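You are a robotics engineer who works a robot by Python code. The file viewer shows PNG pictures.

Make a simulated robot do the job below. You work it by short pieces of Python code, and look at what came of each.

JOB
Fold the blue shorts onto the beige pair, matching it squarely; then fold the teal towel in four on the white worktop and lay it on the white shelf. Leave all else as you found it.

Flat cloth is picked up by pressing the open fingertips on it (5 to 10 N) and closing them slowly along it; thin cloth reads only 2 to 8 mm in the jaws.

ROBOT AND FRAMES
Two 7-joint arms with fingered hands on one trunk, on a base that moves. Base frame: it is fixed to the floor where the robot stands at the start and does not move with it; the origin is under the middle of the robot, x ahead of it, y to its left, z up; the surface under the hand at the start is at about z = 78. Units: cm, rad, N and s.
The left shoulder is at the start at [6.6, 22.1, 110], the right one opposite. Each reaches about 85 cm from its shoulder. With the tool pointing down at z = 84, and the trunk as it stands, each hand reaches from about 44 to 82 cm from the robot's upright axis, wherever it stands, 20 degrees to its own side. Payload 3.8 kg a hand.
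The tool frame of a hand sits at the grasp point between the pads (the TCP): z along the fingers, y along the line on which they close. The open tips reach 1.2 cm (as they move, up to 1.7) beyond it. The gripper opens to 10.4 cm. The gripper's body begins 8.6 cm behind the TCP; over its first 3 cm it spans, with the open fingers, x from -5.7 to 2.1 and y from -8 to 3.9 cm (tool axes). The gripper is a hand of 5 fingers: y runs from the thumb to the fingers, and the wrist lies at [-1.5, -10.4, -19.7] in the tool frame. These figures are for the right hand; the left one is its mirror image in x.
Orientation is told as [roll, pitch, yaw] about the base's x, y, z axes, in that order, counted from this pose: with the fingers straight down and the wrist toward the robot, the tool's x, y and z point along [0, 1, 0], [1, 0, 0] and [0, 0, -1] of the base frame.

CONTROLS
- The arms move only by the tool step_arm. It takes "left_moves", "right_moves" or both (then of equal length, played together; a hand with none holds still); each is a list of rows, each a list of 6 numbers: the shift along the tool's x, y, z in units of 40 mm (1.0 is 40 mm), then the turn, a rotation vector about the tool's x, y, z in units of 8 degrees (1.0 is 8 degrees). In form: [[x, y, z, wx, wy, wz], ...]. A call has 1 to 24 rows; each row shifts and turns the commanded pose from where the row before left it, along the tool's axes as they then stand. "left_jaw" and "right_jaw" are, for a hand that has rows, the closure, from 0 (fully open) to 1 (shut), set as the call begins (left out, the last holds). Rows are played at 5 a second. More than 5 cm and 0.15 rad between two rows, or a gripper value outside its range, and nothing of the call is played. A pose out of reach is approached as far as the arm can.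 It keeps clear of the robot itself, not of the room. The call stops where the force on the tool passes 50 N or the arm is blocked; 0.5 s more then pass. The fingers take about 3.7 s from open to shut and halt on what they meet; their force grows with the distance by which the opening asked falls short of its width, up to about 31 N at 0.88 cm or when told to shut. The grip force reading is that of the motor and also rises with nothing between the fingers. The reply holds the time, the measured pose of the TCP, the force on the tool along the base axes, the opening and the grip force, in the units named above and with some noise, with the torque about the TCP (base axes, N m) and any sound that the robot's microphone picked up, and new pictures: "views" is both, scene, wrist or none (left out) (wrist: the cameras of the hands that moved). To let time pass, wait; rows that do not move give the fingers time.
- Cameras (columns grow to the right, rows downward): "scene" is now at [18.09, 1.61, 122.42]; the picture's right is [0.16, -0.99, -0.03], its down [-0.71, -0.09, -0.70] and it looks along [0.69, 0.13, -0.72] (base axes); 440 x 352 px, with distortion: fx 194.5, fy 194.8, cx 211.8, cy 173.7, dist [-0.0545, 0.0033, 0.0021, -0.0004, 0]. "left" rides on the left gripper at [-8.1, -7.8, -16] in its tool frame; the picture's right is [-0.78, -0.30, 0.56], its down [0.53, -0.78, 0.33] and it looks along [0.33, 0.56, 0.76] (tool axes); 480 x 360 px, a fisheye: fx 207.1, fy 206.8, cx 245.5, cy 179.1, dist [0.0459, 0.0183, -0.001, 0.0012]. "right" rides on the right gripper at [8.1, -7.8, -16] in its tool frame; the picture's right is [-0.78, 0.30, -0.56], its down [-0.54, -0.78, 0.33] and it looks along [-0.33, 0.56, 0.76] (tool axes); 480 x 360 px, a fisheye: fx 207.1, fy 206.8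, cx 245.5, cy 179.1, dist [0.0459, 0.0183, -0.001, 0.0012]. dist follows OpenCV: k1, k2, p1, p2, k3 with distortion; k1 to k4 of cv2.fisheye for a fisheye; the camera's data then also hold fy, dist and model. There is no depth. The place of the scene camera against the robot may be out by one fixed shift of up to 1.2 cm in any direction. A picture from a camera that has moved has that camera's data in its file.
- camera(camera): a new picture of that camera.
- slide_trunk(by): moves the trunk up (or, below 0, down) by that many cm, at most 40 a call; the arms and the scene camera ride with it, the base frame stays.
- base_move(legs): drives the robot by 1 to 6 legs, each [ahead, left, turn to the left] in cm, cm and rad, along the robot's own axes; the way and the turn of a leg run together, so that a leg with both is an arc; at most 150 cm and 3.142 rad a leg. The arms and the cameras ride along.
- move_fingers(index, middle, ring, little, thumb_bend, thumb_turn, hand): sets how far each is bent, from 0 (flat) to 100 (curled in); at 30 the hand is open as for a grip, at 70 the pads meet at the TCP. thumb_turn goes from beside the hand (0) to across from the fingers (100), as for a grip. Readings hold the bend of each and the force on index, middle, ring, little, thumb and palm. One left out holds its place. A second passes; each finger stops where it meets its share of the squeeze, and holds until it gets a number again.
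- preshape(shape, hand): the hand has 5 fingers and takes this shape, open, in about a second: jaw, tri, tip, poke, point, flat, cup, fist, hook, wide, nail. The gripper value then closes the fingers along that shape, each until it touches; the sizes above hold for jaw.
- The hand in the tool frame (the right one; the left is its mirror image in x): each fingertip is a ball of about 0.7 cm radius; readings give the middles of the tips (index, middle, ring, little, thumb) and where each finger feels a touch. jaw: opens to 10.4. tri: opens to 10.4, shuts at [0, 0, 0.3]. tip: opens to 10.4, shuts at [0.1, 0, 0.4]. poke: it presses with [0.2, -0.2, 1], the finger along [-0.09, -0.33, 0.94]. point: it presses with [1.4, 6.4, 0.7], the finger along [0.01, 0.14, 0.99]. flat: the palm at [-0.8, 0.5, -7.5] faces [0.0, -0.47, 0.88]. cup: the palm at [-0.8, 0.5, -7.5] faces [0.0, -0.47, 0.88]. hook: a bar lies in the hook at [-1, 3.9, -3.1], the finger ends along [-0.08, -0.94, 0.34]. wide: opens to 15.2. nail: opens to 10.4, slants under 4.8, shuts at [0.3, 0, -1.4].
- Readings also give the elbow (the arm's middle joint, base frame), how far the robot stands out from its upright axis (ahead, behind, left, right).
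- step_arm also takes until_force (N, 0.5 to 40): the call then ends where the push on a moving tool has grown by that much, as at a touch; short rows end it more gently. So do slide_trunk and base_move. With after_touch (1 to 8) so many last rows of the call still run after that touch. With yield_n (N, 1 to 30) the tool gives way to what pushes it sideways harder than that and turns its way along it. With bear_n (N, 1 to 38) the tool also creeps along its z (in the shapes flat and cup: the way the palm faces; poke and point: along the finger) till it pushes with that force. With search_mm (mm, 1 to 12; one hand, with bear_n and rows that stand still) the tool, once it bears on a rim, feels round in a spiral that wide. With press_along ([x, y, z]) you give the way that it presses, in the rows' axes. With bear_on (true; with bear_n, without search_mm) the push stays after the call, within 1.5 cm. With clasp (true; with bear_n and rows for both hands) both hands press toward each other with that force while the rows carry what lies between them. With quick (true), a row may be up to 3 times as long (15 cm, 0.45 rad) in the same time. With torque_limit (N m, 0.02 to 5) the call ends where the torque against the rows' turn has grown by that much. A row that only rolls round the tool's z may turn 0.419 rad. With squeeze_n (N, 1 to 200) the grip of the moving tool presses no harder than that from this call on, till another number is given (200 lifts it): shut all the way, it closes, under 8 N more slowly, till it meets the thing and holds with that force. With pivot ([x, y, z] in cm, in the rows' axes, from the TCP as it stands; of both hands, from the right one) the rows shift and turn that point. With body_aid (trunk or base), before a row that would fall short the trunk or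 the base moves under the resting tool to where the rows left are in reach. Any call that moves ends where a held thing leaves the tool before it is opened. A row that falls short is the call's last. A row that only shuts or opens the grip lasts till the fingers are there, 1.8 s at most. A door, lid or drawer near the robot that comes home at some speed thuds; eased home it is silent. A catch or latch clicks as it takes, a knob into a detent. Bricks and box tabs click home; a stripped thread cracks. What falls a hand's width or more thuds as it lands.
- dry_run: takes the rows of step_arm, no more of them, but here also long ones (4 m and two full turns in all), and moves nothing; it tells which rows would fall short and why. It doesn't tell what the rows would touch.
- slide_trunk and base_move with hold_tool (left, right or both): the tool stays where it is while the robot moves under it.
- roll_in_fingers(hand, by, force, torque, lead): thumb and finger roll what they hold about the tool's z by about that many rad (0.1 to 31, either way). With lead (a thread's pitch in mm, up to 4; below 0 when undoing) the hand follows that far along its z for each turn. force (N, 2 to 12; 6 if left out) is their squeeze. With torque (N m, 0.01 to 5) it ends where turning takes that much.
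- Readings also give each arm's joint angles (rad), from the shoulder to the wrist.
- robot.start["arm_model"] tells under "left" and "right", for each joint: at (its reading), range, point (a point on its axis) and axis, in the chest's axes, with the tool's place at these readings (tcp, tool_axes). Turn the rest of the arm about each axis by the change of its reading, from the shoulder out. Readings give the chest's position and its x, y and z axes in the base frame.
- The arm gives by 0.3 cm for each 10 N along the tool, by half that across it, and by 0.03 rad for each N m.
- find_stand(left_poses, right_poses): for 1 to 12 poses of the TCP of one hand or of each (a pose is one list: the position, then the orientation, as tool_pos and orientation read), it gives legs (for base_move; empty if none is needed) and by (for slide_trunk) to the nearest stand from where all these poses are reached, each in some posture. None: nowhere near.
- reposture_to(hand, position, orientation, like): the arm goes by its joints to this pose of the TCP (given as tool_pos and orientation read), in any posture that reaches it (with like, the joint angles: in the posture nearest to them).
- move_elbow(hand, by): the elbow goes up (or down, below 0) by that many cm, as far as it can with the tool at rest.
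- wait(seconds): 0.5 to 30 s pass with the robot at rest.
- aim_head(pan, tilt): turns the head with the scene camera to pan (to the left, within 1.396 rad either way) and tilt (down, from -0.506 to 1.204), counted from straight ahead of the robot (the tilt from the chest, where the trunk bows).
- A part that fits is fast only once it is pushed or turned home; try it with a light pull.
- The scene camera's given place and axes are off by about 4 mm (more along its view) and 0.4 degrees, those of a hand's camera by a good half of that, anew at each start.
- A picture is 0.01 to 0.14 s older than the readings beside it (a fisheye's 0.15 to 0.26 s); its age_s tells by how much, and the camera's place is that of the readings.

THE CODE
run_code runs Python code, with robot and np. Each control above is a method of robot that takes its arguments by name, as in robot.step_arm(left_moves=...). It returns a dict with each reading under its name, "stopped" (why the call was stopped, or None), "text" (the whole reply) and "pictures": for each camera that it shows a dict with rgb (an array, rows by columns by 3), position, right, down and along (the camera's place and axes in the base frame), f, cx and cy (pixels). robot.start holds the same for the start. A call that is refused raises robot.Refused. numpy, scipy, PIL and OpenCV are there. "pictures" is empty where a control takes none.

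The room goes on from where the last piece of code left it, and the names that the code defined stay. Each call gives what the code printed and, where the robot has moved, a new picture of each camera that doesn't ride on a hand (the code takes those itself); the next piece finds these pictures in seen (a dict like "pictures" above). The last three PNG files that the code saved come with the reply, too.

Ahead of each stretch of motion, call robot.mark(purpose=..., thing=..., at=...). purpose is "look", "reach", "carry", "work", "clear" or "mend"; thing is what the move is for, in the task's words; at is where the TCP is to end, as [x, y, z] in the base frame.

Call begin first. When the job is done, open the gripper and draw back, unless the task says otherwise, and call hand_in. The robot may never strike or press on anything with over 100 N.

Request:
begin()

```text
The code runs in /workdir/runs/start0.
clock: 0.0
left_tool_pos: [42.24, 20.51, 100.05]
left_orientation: [0.004, 0.007, -0.005]
left_wrist_force: [0.0, 0.0, 0.0]
left_torque: [0.0, 0.0, 0.0]
left_width: 10.37
left_gripper_force: 0.0
left_shape: jaw
left_bend: [30.0, 30.0, 30.0, 30.0, 30.0, 97.0]
left_finger forces: [0.0, 0.0, 0.0, 0.0, 0.0, 0.0]
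left_fingertips: [[-0.53, 5.82, 0.27], [1.06, 5.87, 0.37], [2.76, 5.97, -0.01], [4.34, 5.69, -1.92], [0.0, -5.91, 0.18]]
left_joint angles: [1.009, 0.995, -0.377, 2.435, 1.068, -1.89, 0.937]
left_elbow: [20.7, 45.99, 100.4]
right_tool_pos: [47.89, -22.11, 91.97]
right_orientation: [-0.009, -0.004, -0.001]
right_wrist_force: [0.0, 0.0, 0.0]
right_torque: [0.0, 0.0, 0.0]
right_width: 10.37
right_gripper_force: 0.1
right_shape: jaw
right_bend: [30.0, 30.0, 30.0, 30.0, 30.0, 97.0]
right_finger forces: [0.1, 0.0, 0.0, 0.1, 0.0, 0.1]
right_fingertips: [[0.58, 5.83, 0.27], [-1.09, 5.95, 0.37], [-2.81, 5.91, 0.04], [-4.33, 5.68, -1.81], [0.04, -5.89, 0.19]]
right_joint angles: [0.702, 0.883, -0.328, 2.304, 0.745, -1.71, 0.737]
right_elbow: [18.39, -44.11, 94.4]
trunk travel left (down, up): [-18.2, 27.4]
robot x, y, heading: [-0.06, -0.11, 0.001]
stands out: [55.0, 32.0, 54.0, 52.0]
chest position: [2.72, -0.01, 110.73]
chest axes: [[0.9806, 0.0, -0.196], [0.0, 1.0, 0.0], [0.196, 0.0, 0.9806]]
head pan, tilt: [0.162, 0.602]
at 0 s; pictures: scene
```

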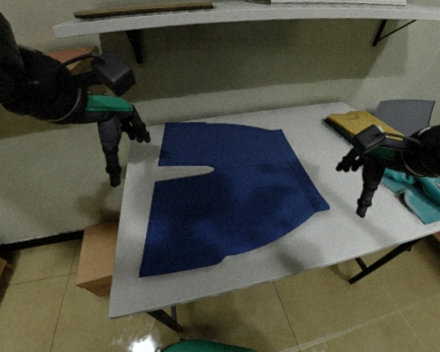

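```python
import numpy as np, cv2
from PIL import Image
print(robot.start.keys())
pics={}
for c in ['scene','left','right']:
    r=robot.camera(camera=c)
    p=r['pictures'][c]
    pics[c]=p
    print(c,{k:v for k,v in p.items() if k!='rgb'})
    im=Image.fromarray(p['rgb'])
    im=im.resize((im.width*3,im.height*3),Image.LANCZOS)
    im.save(f'{c}.png')
print(robot.start['arm_model'])
```

```text
dict_keys(['stopped', 'text', 'clock', 'left_tool_pos', 'left_orientation', 'left_wrist_force', 'left_torque', 'left_width', 'left_gripper_force', 'left_shape', 'left_bend', 'left_finger forces', 'left_fingertips', 'left_joint angles', 'left_elbow', 'right_tool_pos', 'right_orientation', 'right_wrist_force', 'right_torque', 'right_width', 'right_gripper_force', 'right_shape', 'right_bend', 'right_finger forces', 'right_fingertips', 'right_joint angles', 'right_elbow', 'trunk travel left (down, up)', 'robot x, y, heading', 'stands out', 'chest position', 'chest axes', 'head pan, tilt', 'pictures', 'arm_model'])
scene {'position': array([ 18.09,   1.61, 122.42]), 'right': array([ 0.1589, -0.9868, -0.0318]), 'down': array([-0.7099, -0.0919, -0.6983]), 'along': array([ 0.6861,  0.1335, -0.7151]), 'f': 194.5, 'cx': 211.8, 'cy': 173.7, 'fy': 194.8, 'dist': array([-0.0545,  0.0033,  0.0021, -0.0004,  0.    ]), 'model': 'radial', 'age_s': 0.081}
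left {'position': array([ 34.54,  12.53, 116.04]), 'right': array([-0.3031, -0.7735, -0.5566]), 'down': array([-0.7761,  0.5393, -0.3269]), 'along': array([ 0.553 ,  0.3329, -0.7637]), 'f': 207.1, 'cx': 245.5, 'cy': 179.1, 'fy': 206.8, 'dist': array([ 0.0459,  0.0183, -0.001 ,  0.0012]), 'model': 'fisheye', 'age_s': 0.179}
right {'position': array([ 40.  , -13.86, 107.83]), 'right': array([ 0.2918, -0.7705,  0.5668]), 'down': array([-0.7757, -0.5373, -0.331 ]), 'along': array([ 0.5596, -0.3431, -0.7544]), 'f': 207.1, 'cx': 245.5, 'cy': 179.1, 'fy': 206.8, 'dist': array([ 0.0459,  0.0183, -0.001 ,  0.0012]), 'model': 'fisheye', 'age_s': 0.169}
{'left': {'at': [1.00863, 0.99536, -0.37647, 2.43543, 1.06814, -1.89089, 0.93689], 'range': [[-1.15192, 2.96706], [-0.40143, 2.56563], [-2.56563, 2.56563], [0.03491, 2.51327], [-2.86234, 2.86234], [-2.00713, 2.00713], [-3.00197, 3.00197]], 'point': [[3.97, 15.21, 0.02], [3.97, 22.11, 0.02], [8.0, 29.46, -2.52], [19.65, 46.02, -6.6], [23.72, 39.12, 0.8], [26.85, 21.98, 14.73], [30.93, 21.98, 11.04]], 'axis': [[0.0, -1.0, 0.0], [0.5329, 0.0, 0.8462], [-0.4605, -0.839, 0.2899], [0.4643, -0.506, -0.7269], [-0.1406, 0.7682, -0.6246], [-0.5426, -0.5875, -0.6004], [-0.7418, -0.0002, 0.6706]], 'slides': [False, False, False, False, False, False, False], 'tcp': [40.83, 20.51, -2.68], 'tool_axes': [[0.0038, 1.0, 0.0045], [0.982, -0.0046, 0.1889], [0.1889, 0.0037, -0.982]]}, 'right': {'at': [0.7011, 0.88366, -0.32882, 2.30366, 0.74595, -1.71042, 0.73635], 'range': [[-1.15192, 2.96706], [-0.40143, 2.56563], [-2.56563, 2.56563], [0.03491, 2.51327], [-2.86234, 2.86234], [-2.00713, 2.00713], [-3.00197, 3.00197]], 'point': [[3.97, -15.21, 0.02], [3.97, -22.11, 0.02], [7.55, -28.88, -4.22], [18.53, -44.08, -12.89], [25.21, -38.35, -6.45], [33.76, -23.42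, 7.74], [37.88, -23.46, 4.1]], 'axis': [[0.0, -1.0, 0.0], [-0.764, 0.0, -0.6452], [0.4092, -0.7731, -0.4846], [-0.2253, -0.6003, 0.7674], [0.3834, 0.6695, 0.6363], [0.4425, -0.7378, 0.5097], [0.7495, -0.0079, -0.662]], 'slides': [False, False, False, False, False, False, False], 'tcp': [47.94, -22.11, -9.5], 'tool_axes': [[0.0029, 1.0, -0.0086], [0.9798, -0.0011, 0.2002], [0.2002, -0.009, -0.9797]]}}
at 0 s; pictures: scene.png, left.png, right.png
```

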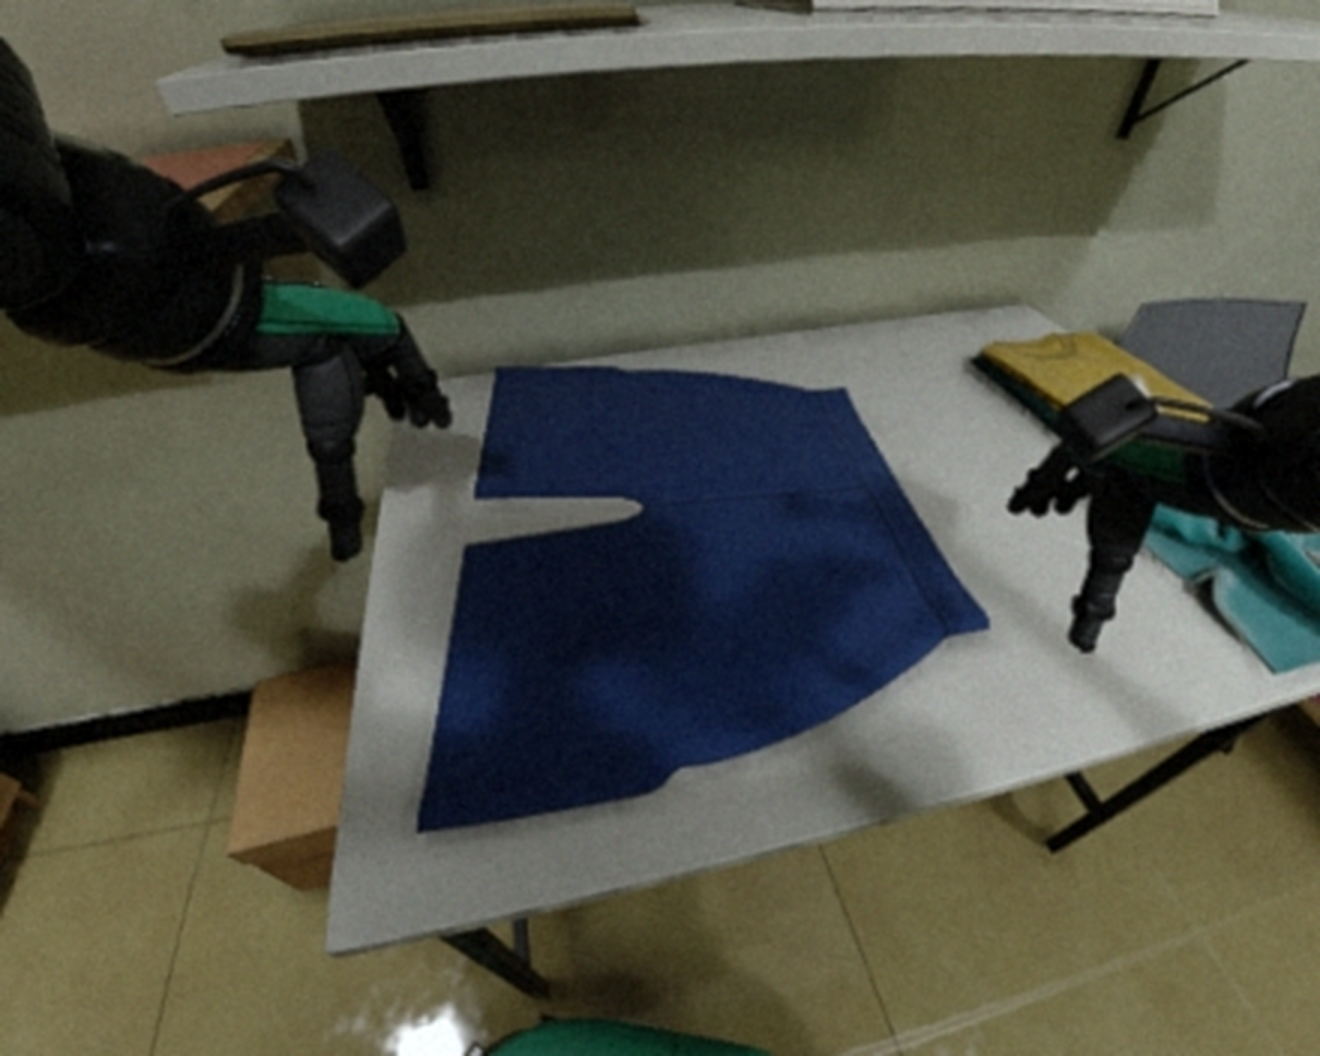

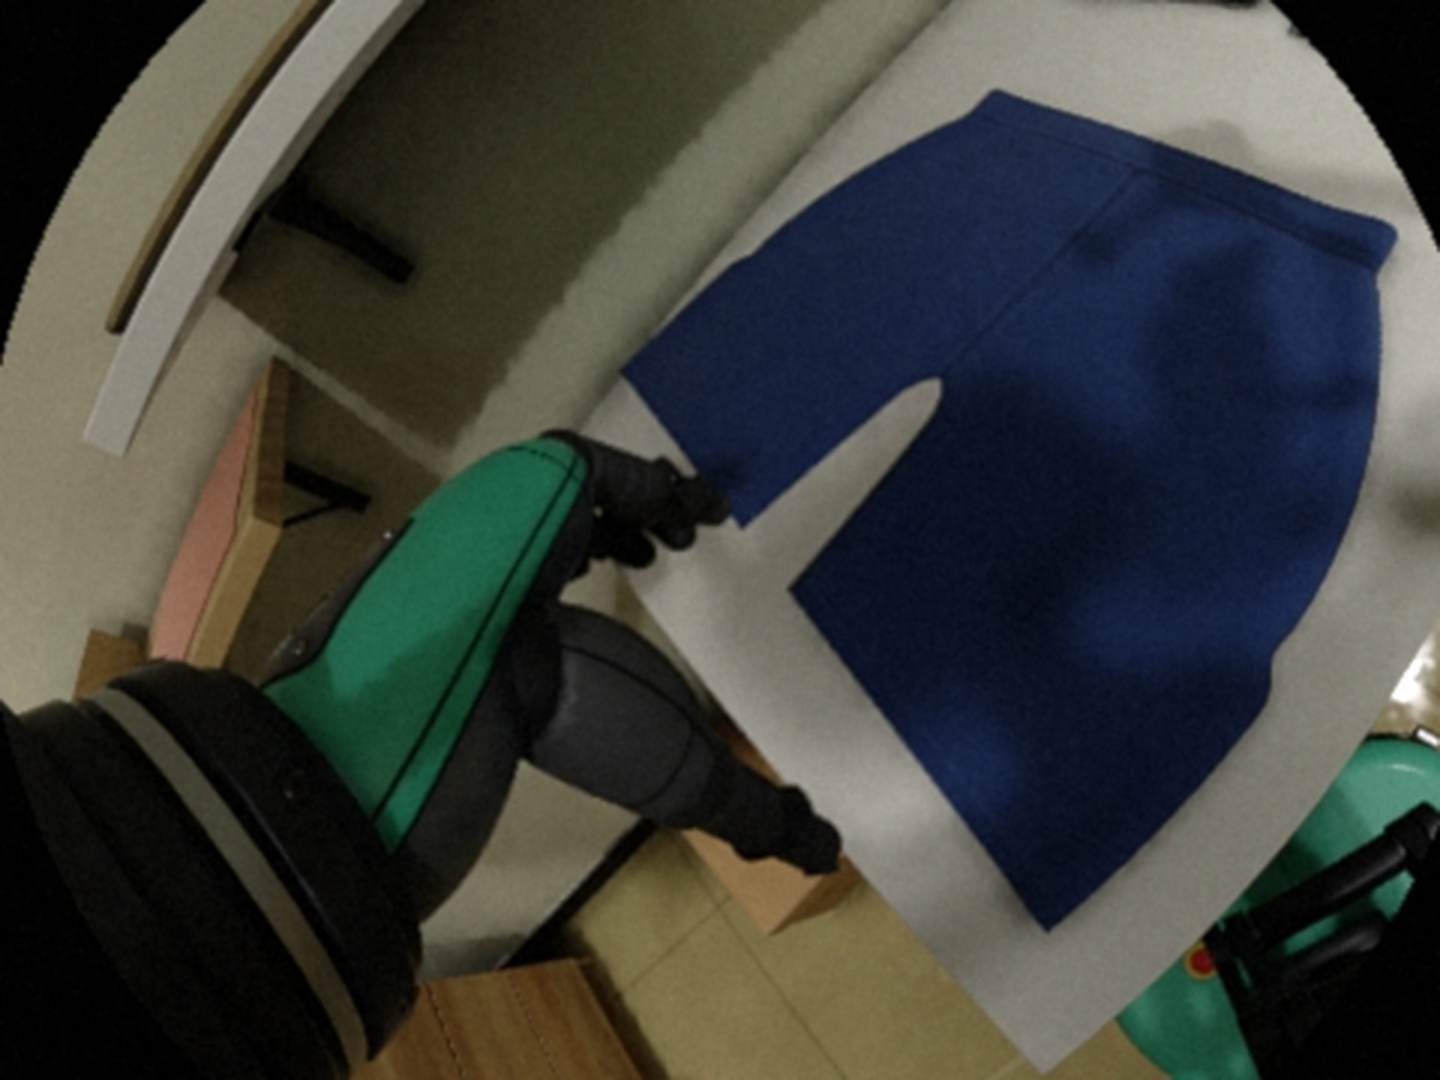

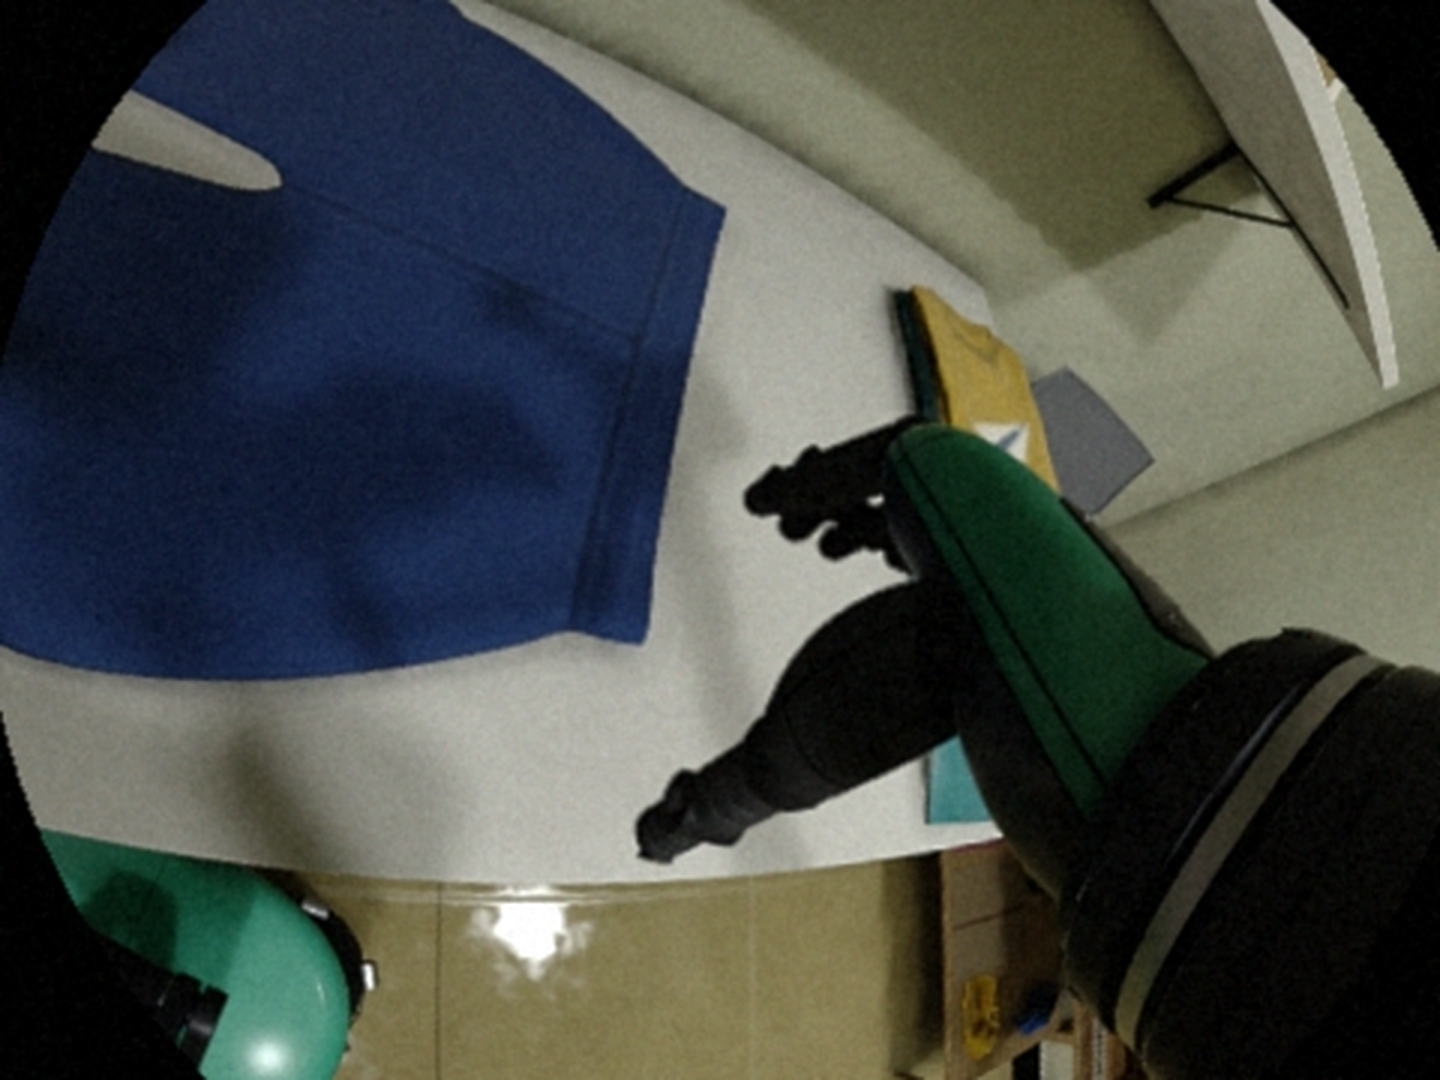

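```python
from scipy.spatial.transform import Rotation as Rot
def save(p,name,k=3,gain=1.0):
    a=np.clip(p['rgb'].astype(float)*gain,0,255).astype(np.uint8)
    im=Image.fromarray(a); im=im.resize((im.width*k,im.height*k),Image.LANCZOS); im.save(name)
def Kof(p): return np.array([[p['f'],0,p['cx']],[0,p['fy'],p['cy']],[0,0,1.]])
def rays(p,uv):
    uv=np.array(uv,float).reshape(-1,1,2)
    if p['model']=='fisheye':
        n=cv2.fisheye.undistortPoints(uv,Kof(p),np.array(p['dist'],float)).reshape(-1,2)
    else:
        n=cv2.undistortPointsIter(uv,Kof(p),np.array(p['dist'],float),None,None,(3,100,1e-9)).reshape(-1,2)
    d=n[:,:1]*p['right']+n[:,1:]*p['down']+p['along']
    return d/np.linalg.norm(d,axis=1,keepdims=True)
def onz(p,uv,z):
    d=rays(p,uv); t=(z-p['position'][2])/d[:,2]
    return p['position']+d*t[:,None]
def proj(p,P):
    P=np.array(P,float).reshape(-1,3)-p['position']
    X=np.stack([P@p['right'],P@p['down'],P@p['along']],1)
    if p['model']=='fisheye':
        r=np.hypot(X[:,0],X[:,1]); th=np.arctan2(r,X[:,2]); k=p['dist']
        td=th*(1+k[0]*th**2+k[1]*th**4+k[2]*th**6+k[3]*th**8)
        s=td/np.maximum(r,1e-9)
        uv=np.stack([X[:,0]*s*p['f']+p['cx'],X[:,1]*s*p['fy']+p['cy']],1)
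        uv[th>1.5]=-1000
        return uv
    x=X[:,0]/X[:,2]; y=X[:,1]/X[:,2]; k1,k2,p1,p2,k3=p['dist']; r2=x*x+y*y
    f=1+k1*r2+k2*r2**2+k3*r2**3
    uv=np.stack([(x*f+2*p1*x*y+p2*(r2+2*x*x))*p['f']+p['cx'],(y*f+p1*(r2+2*y*y)+2*p2*x*y)*p['fy']+p['cy']],1)
    uv[(X[:,2]<=0)|(r2>4)]=-1000
    return uv
def tri(obs):
    A=np.zeros((3,3));b=np.zeros(3);L=[]
    for p,uv in obs:
        d=rays(p,uv)[0];M=np.eye(3)-np.outer(d,d);A+=M;b+=M@p['position'];L.append((M,p['position']))
    X=np.linalg.solve(A,b)
    return X,[round(float(np.linalg.norm(M@(X-o))),2) for M,o in L]
def ortho(p,z,xr,yr,s=10,name=None,gain=1.0,grid=10,marks=None):
    xs=np.arange(xr[1],xr[0],-1/s); ys=np.arange(yr[1],yr[0],-1/s)
    X,Y=np.meshgrid(xs,ys,indexing='ij')
    uv=proj(p,np.stack([X.ravel(),Y.ravel(),np.full(X.size,z)],1)).astype(np.float32)
    im=cv2.remap(p['rgb'],uv[:,0].reshape(X.shape),uv[:,1].reshape(X.shape),cv2.INTER_CUBIC)
    im=np.clip(im.astype(float)*gain,0,255).astype(np.uint8)
    raw=im.copy()
    if grid:
        ov=im.copy()
        for x in np.arange(np.ceil(xr[0]/grid)*grid,xr[1],grid):
            r=int(round((xr[1]-x)*s)); cv2.line(ov,(0,r),(im.shape[1],r),(255,255,0),1)
        for y in np.arange(np.ceil(yr[0]/grid)*grid,yr[1],grid):
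            c=int(round((yr[1]-y)*s)); cv2.line(ov,(c,0),(c,im.shape[0]),(255,255,0),1)
        im=cv2.addWeighted(ov,0.35,im,0.65,0)
        for x in np.arange(np.ceil(xr[0]/grid)*grid,xr[1],grid):
            r=int(round((xr[1]-x)*s)); cv2.putText(im,f'{x:.0f}',(2,r-2),0,0.45,(255,60,60),1)
        for y in np.arange(np.ceil(yr[0]/grid)*grid,yr[1],grid):
            c=int(round((yr[1]-y)*s)); cv2.putText(im,f'{y:.0f}',(c+2,12),0,0.45,(255,60,60),1)
    if marks is not None:
        for m in marks: cv2.circle(im,(int(round((yr[1]-m[1])*s)),int(round((xr[1]-m[0])*s))),4,(255,0,255),1)
    if name: Image.fromarray(im).save(name)
    return raw
def avgpic(c,n=6):
    ps=[robot.camera(camera=c)['pictures'][c] for _ in range(n)]
    p=dict(ps[-1]); p['rgb']=np.mean([q['rgb'].astype(float) for q in ps],0).round().astype(np.uint8)
    return p
np.set_printoptions(precision=2,suppress=True)
S0=avgpic('scene');L0=avgpic('left');R0=avgpic('right')
for nm,o in {'hemNearOut':[(S0,(419/3,830/3)),(L0,(1048/3,932/3))],
 'hemNearIn':[(S0,(466/3,547/3)),(L0,(790/3,590/3))],
 'hemFarIn':[(S0,(476/3,497/3)),(L0,(742/3,528/3))],
 'hemFarOut':[(S0,(497/3,368/3)),(L0,(621/3,372/3))],
 'crotch':[(S0,(643/3,508/3)),(L0,(940/3,379/3)),(R0,(283/3,183/3))],
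 'waistFar':[(S0,(846/3,389/3)),(L0,(997/3,89/3)),(R0,(726/3,209/3))],
 'waistNear':[(S0,(989/3,627/3)),(L0,(1397/3,230/3)),(R0,(644/3,645/3))],
 'tableNL':[(S0,(328/3,950/3)),(L0,(1045/3,1072/3))],
 'shelfL top':[(S0,(160/3,80/3)),(L0,(82/3,440/3))],
 'shelfL bot':[(S0,(174/3,113/3)),(L0,(122/3,457/3))],
 'beigeL':[(S0,(223/3,42/3)),(L0,(110/3,328/3))]}.items():
    print(nm,*tri([(p,(u-1/3,v-1/3)) for p,(u,v) in o]))
robot.mark(purpose='look',thing='beige pair and teal towel',at=[47.9,-22.1,92.0])
r=robot.aim_head(pan=-0.35,tilt=0.25)
S1=avgpic('scene');save(S1,'s1.png')
```

```text
hemNearOut [28.02 20.21 78.7 ] [0.03, 0.03]
hemNearIn [56.   27.35 76.85] [0.27, 0.27]
hemFarIn [63.   28.78 77.41] [0.16, 0.16]
hemFarOut [87.4  34.11 79.53] [0.32, 0.32]
crotch [64.26  9.35 77.29] [0.57, 0.37, 0.65]
waistFar [ 87.85 -14.39  79.5 ] [0.6, 0.3, 0.82]
waistNear [ 51.81 -24.05  78.48] [0.48, 0.41, 0.57]
tableNL [20.17 23.62 77.85] [0.0, 0.0]
shelfL top [ 54.7   36.36 118.86] [0.21, 0.21]
shelfL bot [ 55.    36.73 117.06] [0.22, 0.22]
beigeL [ 59.74  34.93 120.03] [0.32, 0.32]
at 1 s; pictures: scene, s1.png
```

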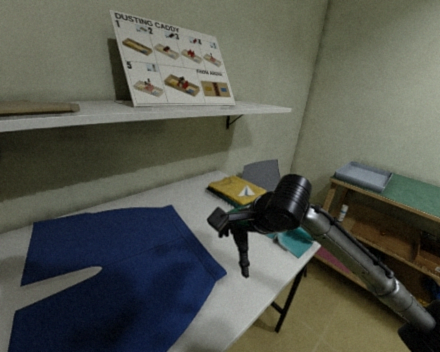

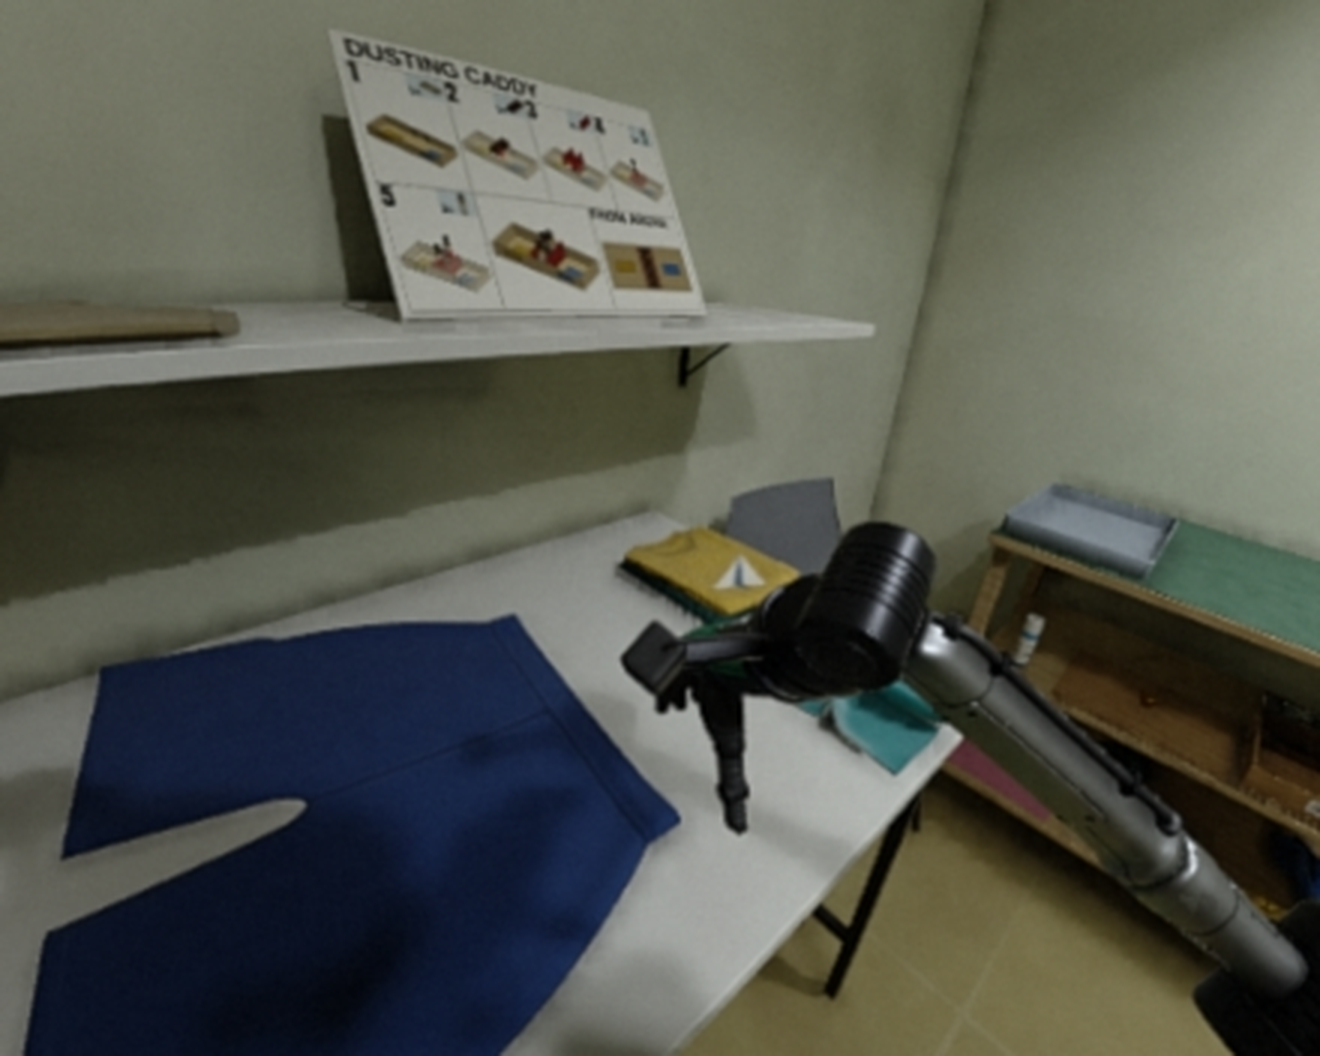

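```python
ortho(S0,78,(10,115),(-90,50),8,'o_s0.png',1.3)
ortho(L0,78.2,(10,115),(-50,50),10,'o_l0.png',1.3)
ortho(S1,78,(10,115),(-100,50),8,'o_s1.png',1.3)
print(S1['position'])
for nm,p,pts in [('S0 table near',S0,[(328,950),(820,838),(1200,735),(1319,692)]),('S0 far',S0,[(440,380),(800,335),(1025,305)]),('S1',S1,[(962,735),(670,1055),(650,512)])]:
    print(nm,onz(p,np.array(pts)/3-1/3,78))
print('shelf bot S0',onz(S0,np.array([(174,113),(400,90),(700,68),(1000,57),(1300,59)])/3-1/3,117))
print('shelf bot S1',onz(S1,np.array([(0,396),(300,372),(600,350),(873,336)])/3-1/3,117))
```

```text
[ 18.98  -3.67 125.97]
S0 table near [[ 20.16  23.55  78.  ]
 [ 31.95  -7.75  78.  ]
 [ 43.27 -38.44  78.  ]
 [ 48.47 -51.1   78.  ]]
S0 far [[ 85.39  42.62  78.  ]
 [103.9   -8.81  78.  ]
 [119.81 -47.09  78.  ]]
S1 [[ 51.96 -59.64  78.  ]
 [ 34.96 -15.31  78.  ]
 [119.05 -46.13  78.  ]]
shelf bot S0 [[ 54.42  36.42 117.  ]
 [ 57.5   22.6  117.  ]
 [ 63.28   4.99 117.  ]
 [ 71.75 -15.49 117.  ]
 [ 85.74 -45.09 117.  ]]
shelf bot S1 [[ 60.77  19.67 117.  ]
 [ 65.47   4.27 117.  ]
 [ 75.4  -20.83 117.  ]
 [ 94.38 -70.95 117.  ]]
at 1 s; pictures: o_s0.png, o_l0.png, o_s1.png
```

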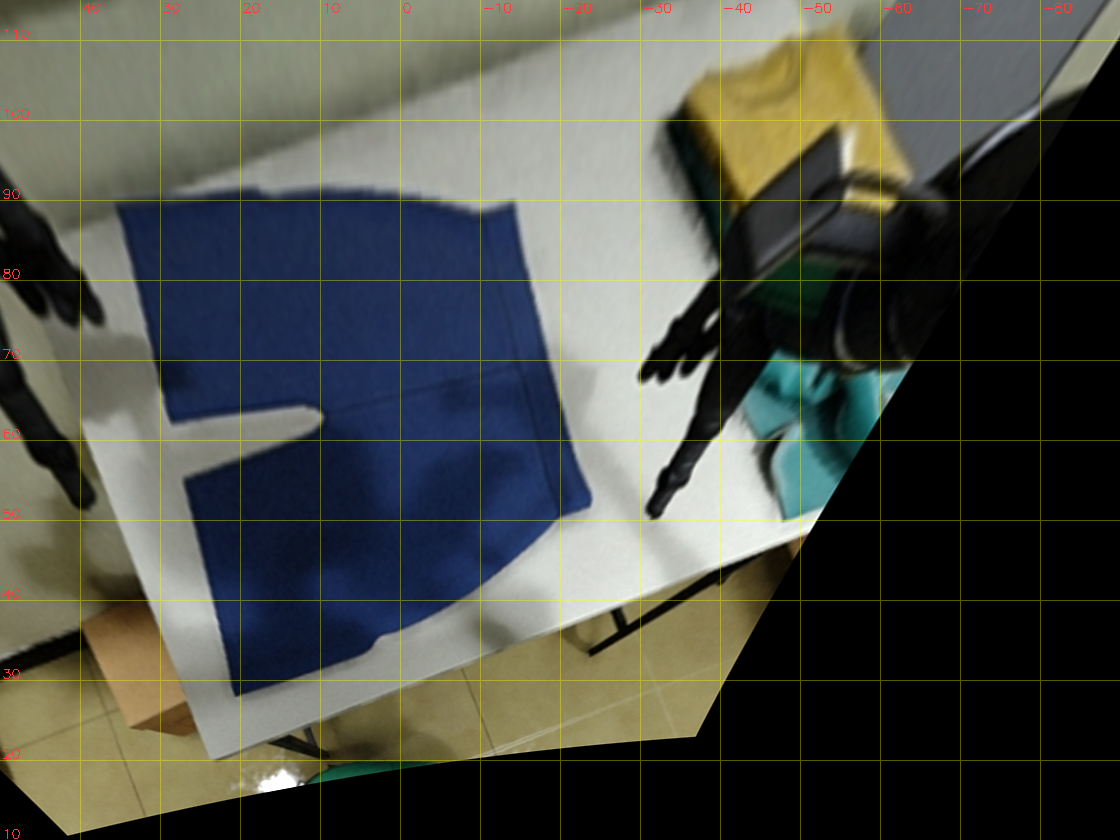

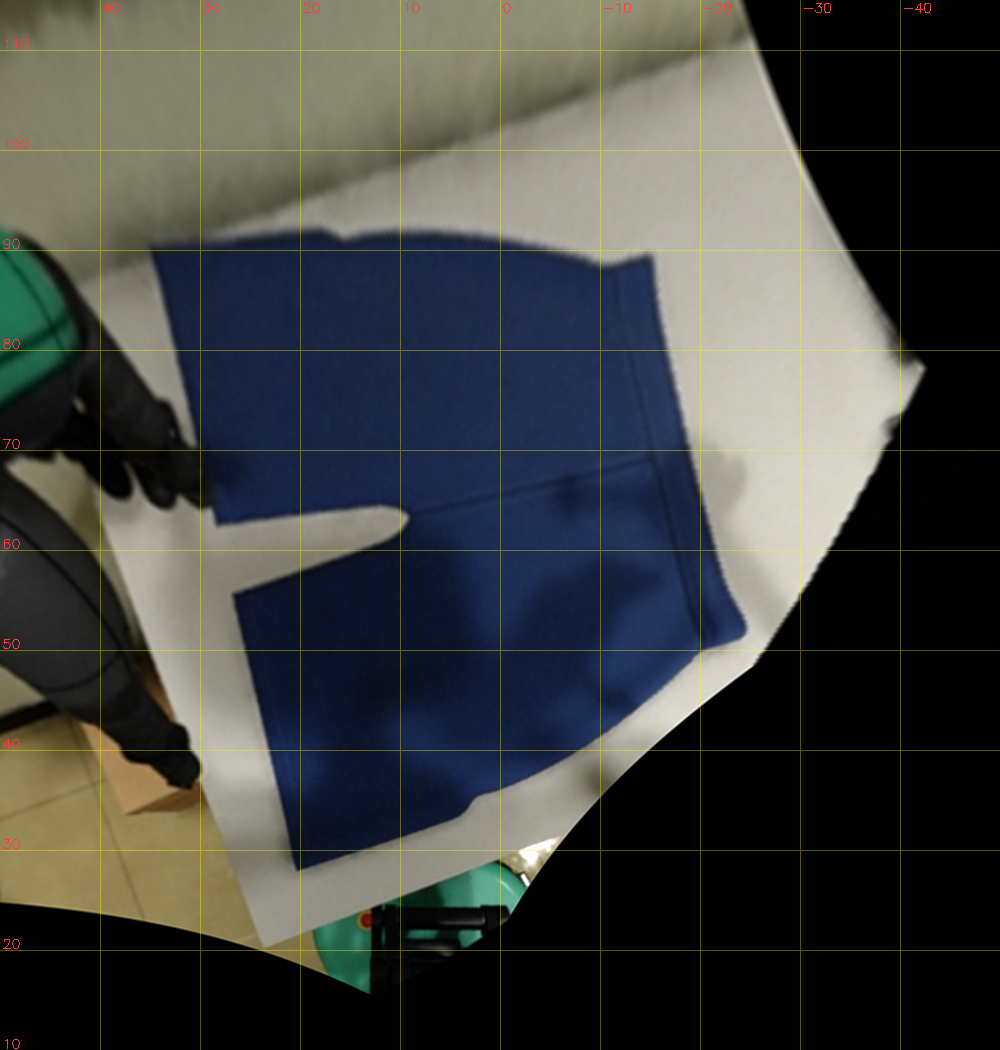

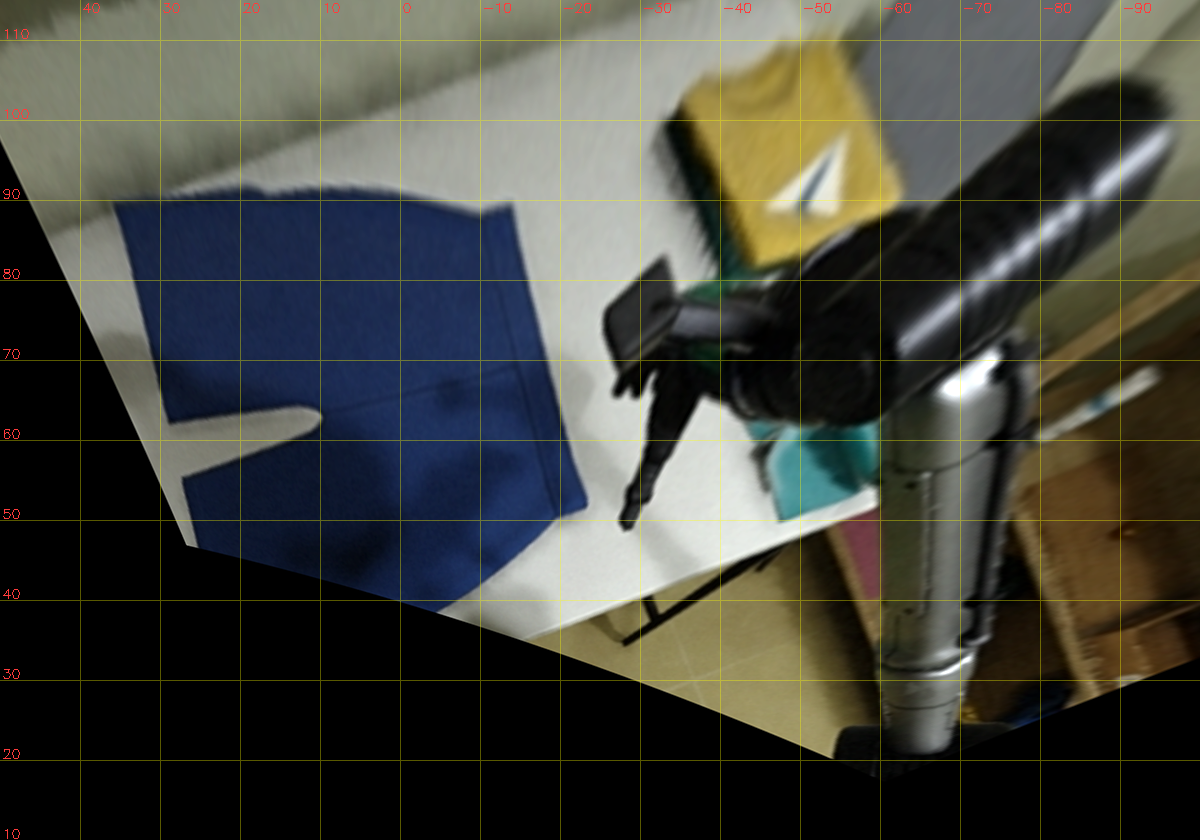

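```python
robot.mark(purpose='look',thing='beige pair',at=[42.2,20.5,126])
r=robot.slide_trunk(by=26)
print(r['text'])
r=robot.aim_head(pan=0.1,tilt=0.65)
S2=avgpic('scene');save(S2,'s2.png',gain=1.2)
L2=avgpic('left');save(L2,'l2.png',gain=1.2)
R2=avgpic('right');save(R2,'r2.png',gain=1.2)
print(S2['position'],L2['position'],R2['position'])
```

```text
clock: 5.2
left_tool_pos: [42.24, 20.51, 125.91]
left_orientation: [0.005, 0.011, -0.005]
left_wrist_force: [-0.3, 0.0, 0.2]
left_torque: [0.0, -0.03, 0.01]
left_width: 10.37
left_gripper_force: 0.0
left_shape: jaw
left_bend: [30.0, 30.0, 30.0, 30.0, 30.0, 97.0]
left_finger forces: [0.0, 0.0, 0.0, 0.0, 0.0, 0.1]
left_fingertips: [[-0.53, 5.82, 0.27], [1.06, 5.87, 0.37], [2.76, 5.97, -0.01], [4.34, 5.69, -1.92], [0.0, -5.91, 0.18]]
left_joint angles: [0.834, 0.894, -0.464, 2.257, 0.925, -1.836, 0.82]
left_elbow: [17.1, 44.0, 126.31]
right_tool_pos: [47.9, -22.12, 117.81]
right_orientation: [-0.009, -0.004, 0.0]
right_wrist_force: [0.0, 0.0, -0.2]
right_torque: [0.01, -0.01, 0.0]
right_width: 10.37
right_gripper_force: 0.1
right_shape: jaw
right_bend: [30.0, 30.0, 30.0, 30.0, 30.0, 97.0]
right_finger forces: [0.1, 0.0, 0.0, 0.1, 0.0, 0.1]
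right_fingertips: [[0.58, 5.83, 0.27], [-1.09, 5.95, 0.37], [-2.81, 5.91, 0.04], [-4.33, 5.68, -1.81], [0.04, -5.89, 0.19]]
right_joint angles: [0.586, 0.75, -0.394, 2.091, 0.646, -1.662, 0.618]
right_elbow: [15.51, -41.19, 120.4]
trunk travel left (down, up): [-44.2, 1.4]
robot x, y, heading: [-0.06, -0.11, 0.001]
stands out: [55.0, 32.0, 52.0, 49.0]
chest position: [-2.93, -0.01, 137.33]
chest axes: [[1.0, 0.0, -0.0012], [0.0, 1.0, 0.0], [0.0012, 0.0, 1.0]]
head pan, tilt: [-0.353, 0.25]
[  9.75   0.99 151.34] [ 34.54  12.55 142.  ] [ 39.99 -13.88 133.79]
at 6 s; pictures: scene, s2.png, l2.png, r2.png
```

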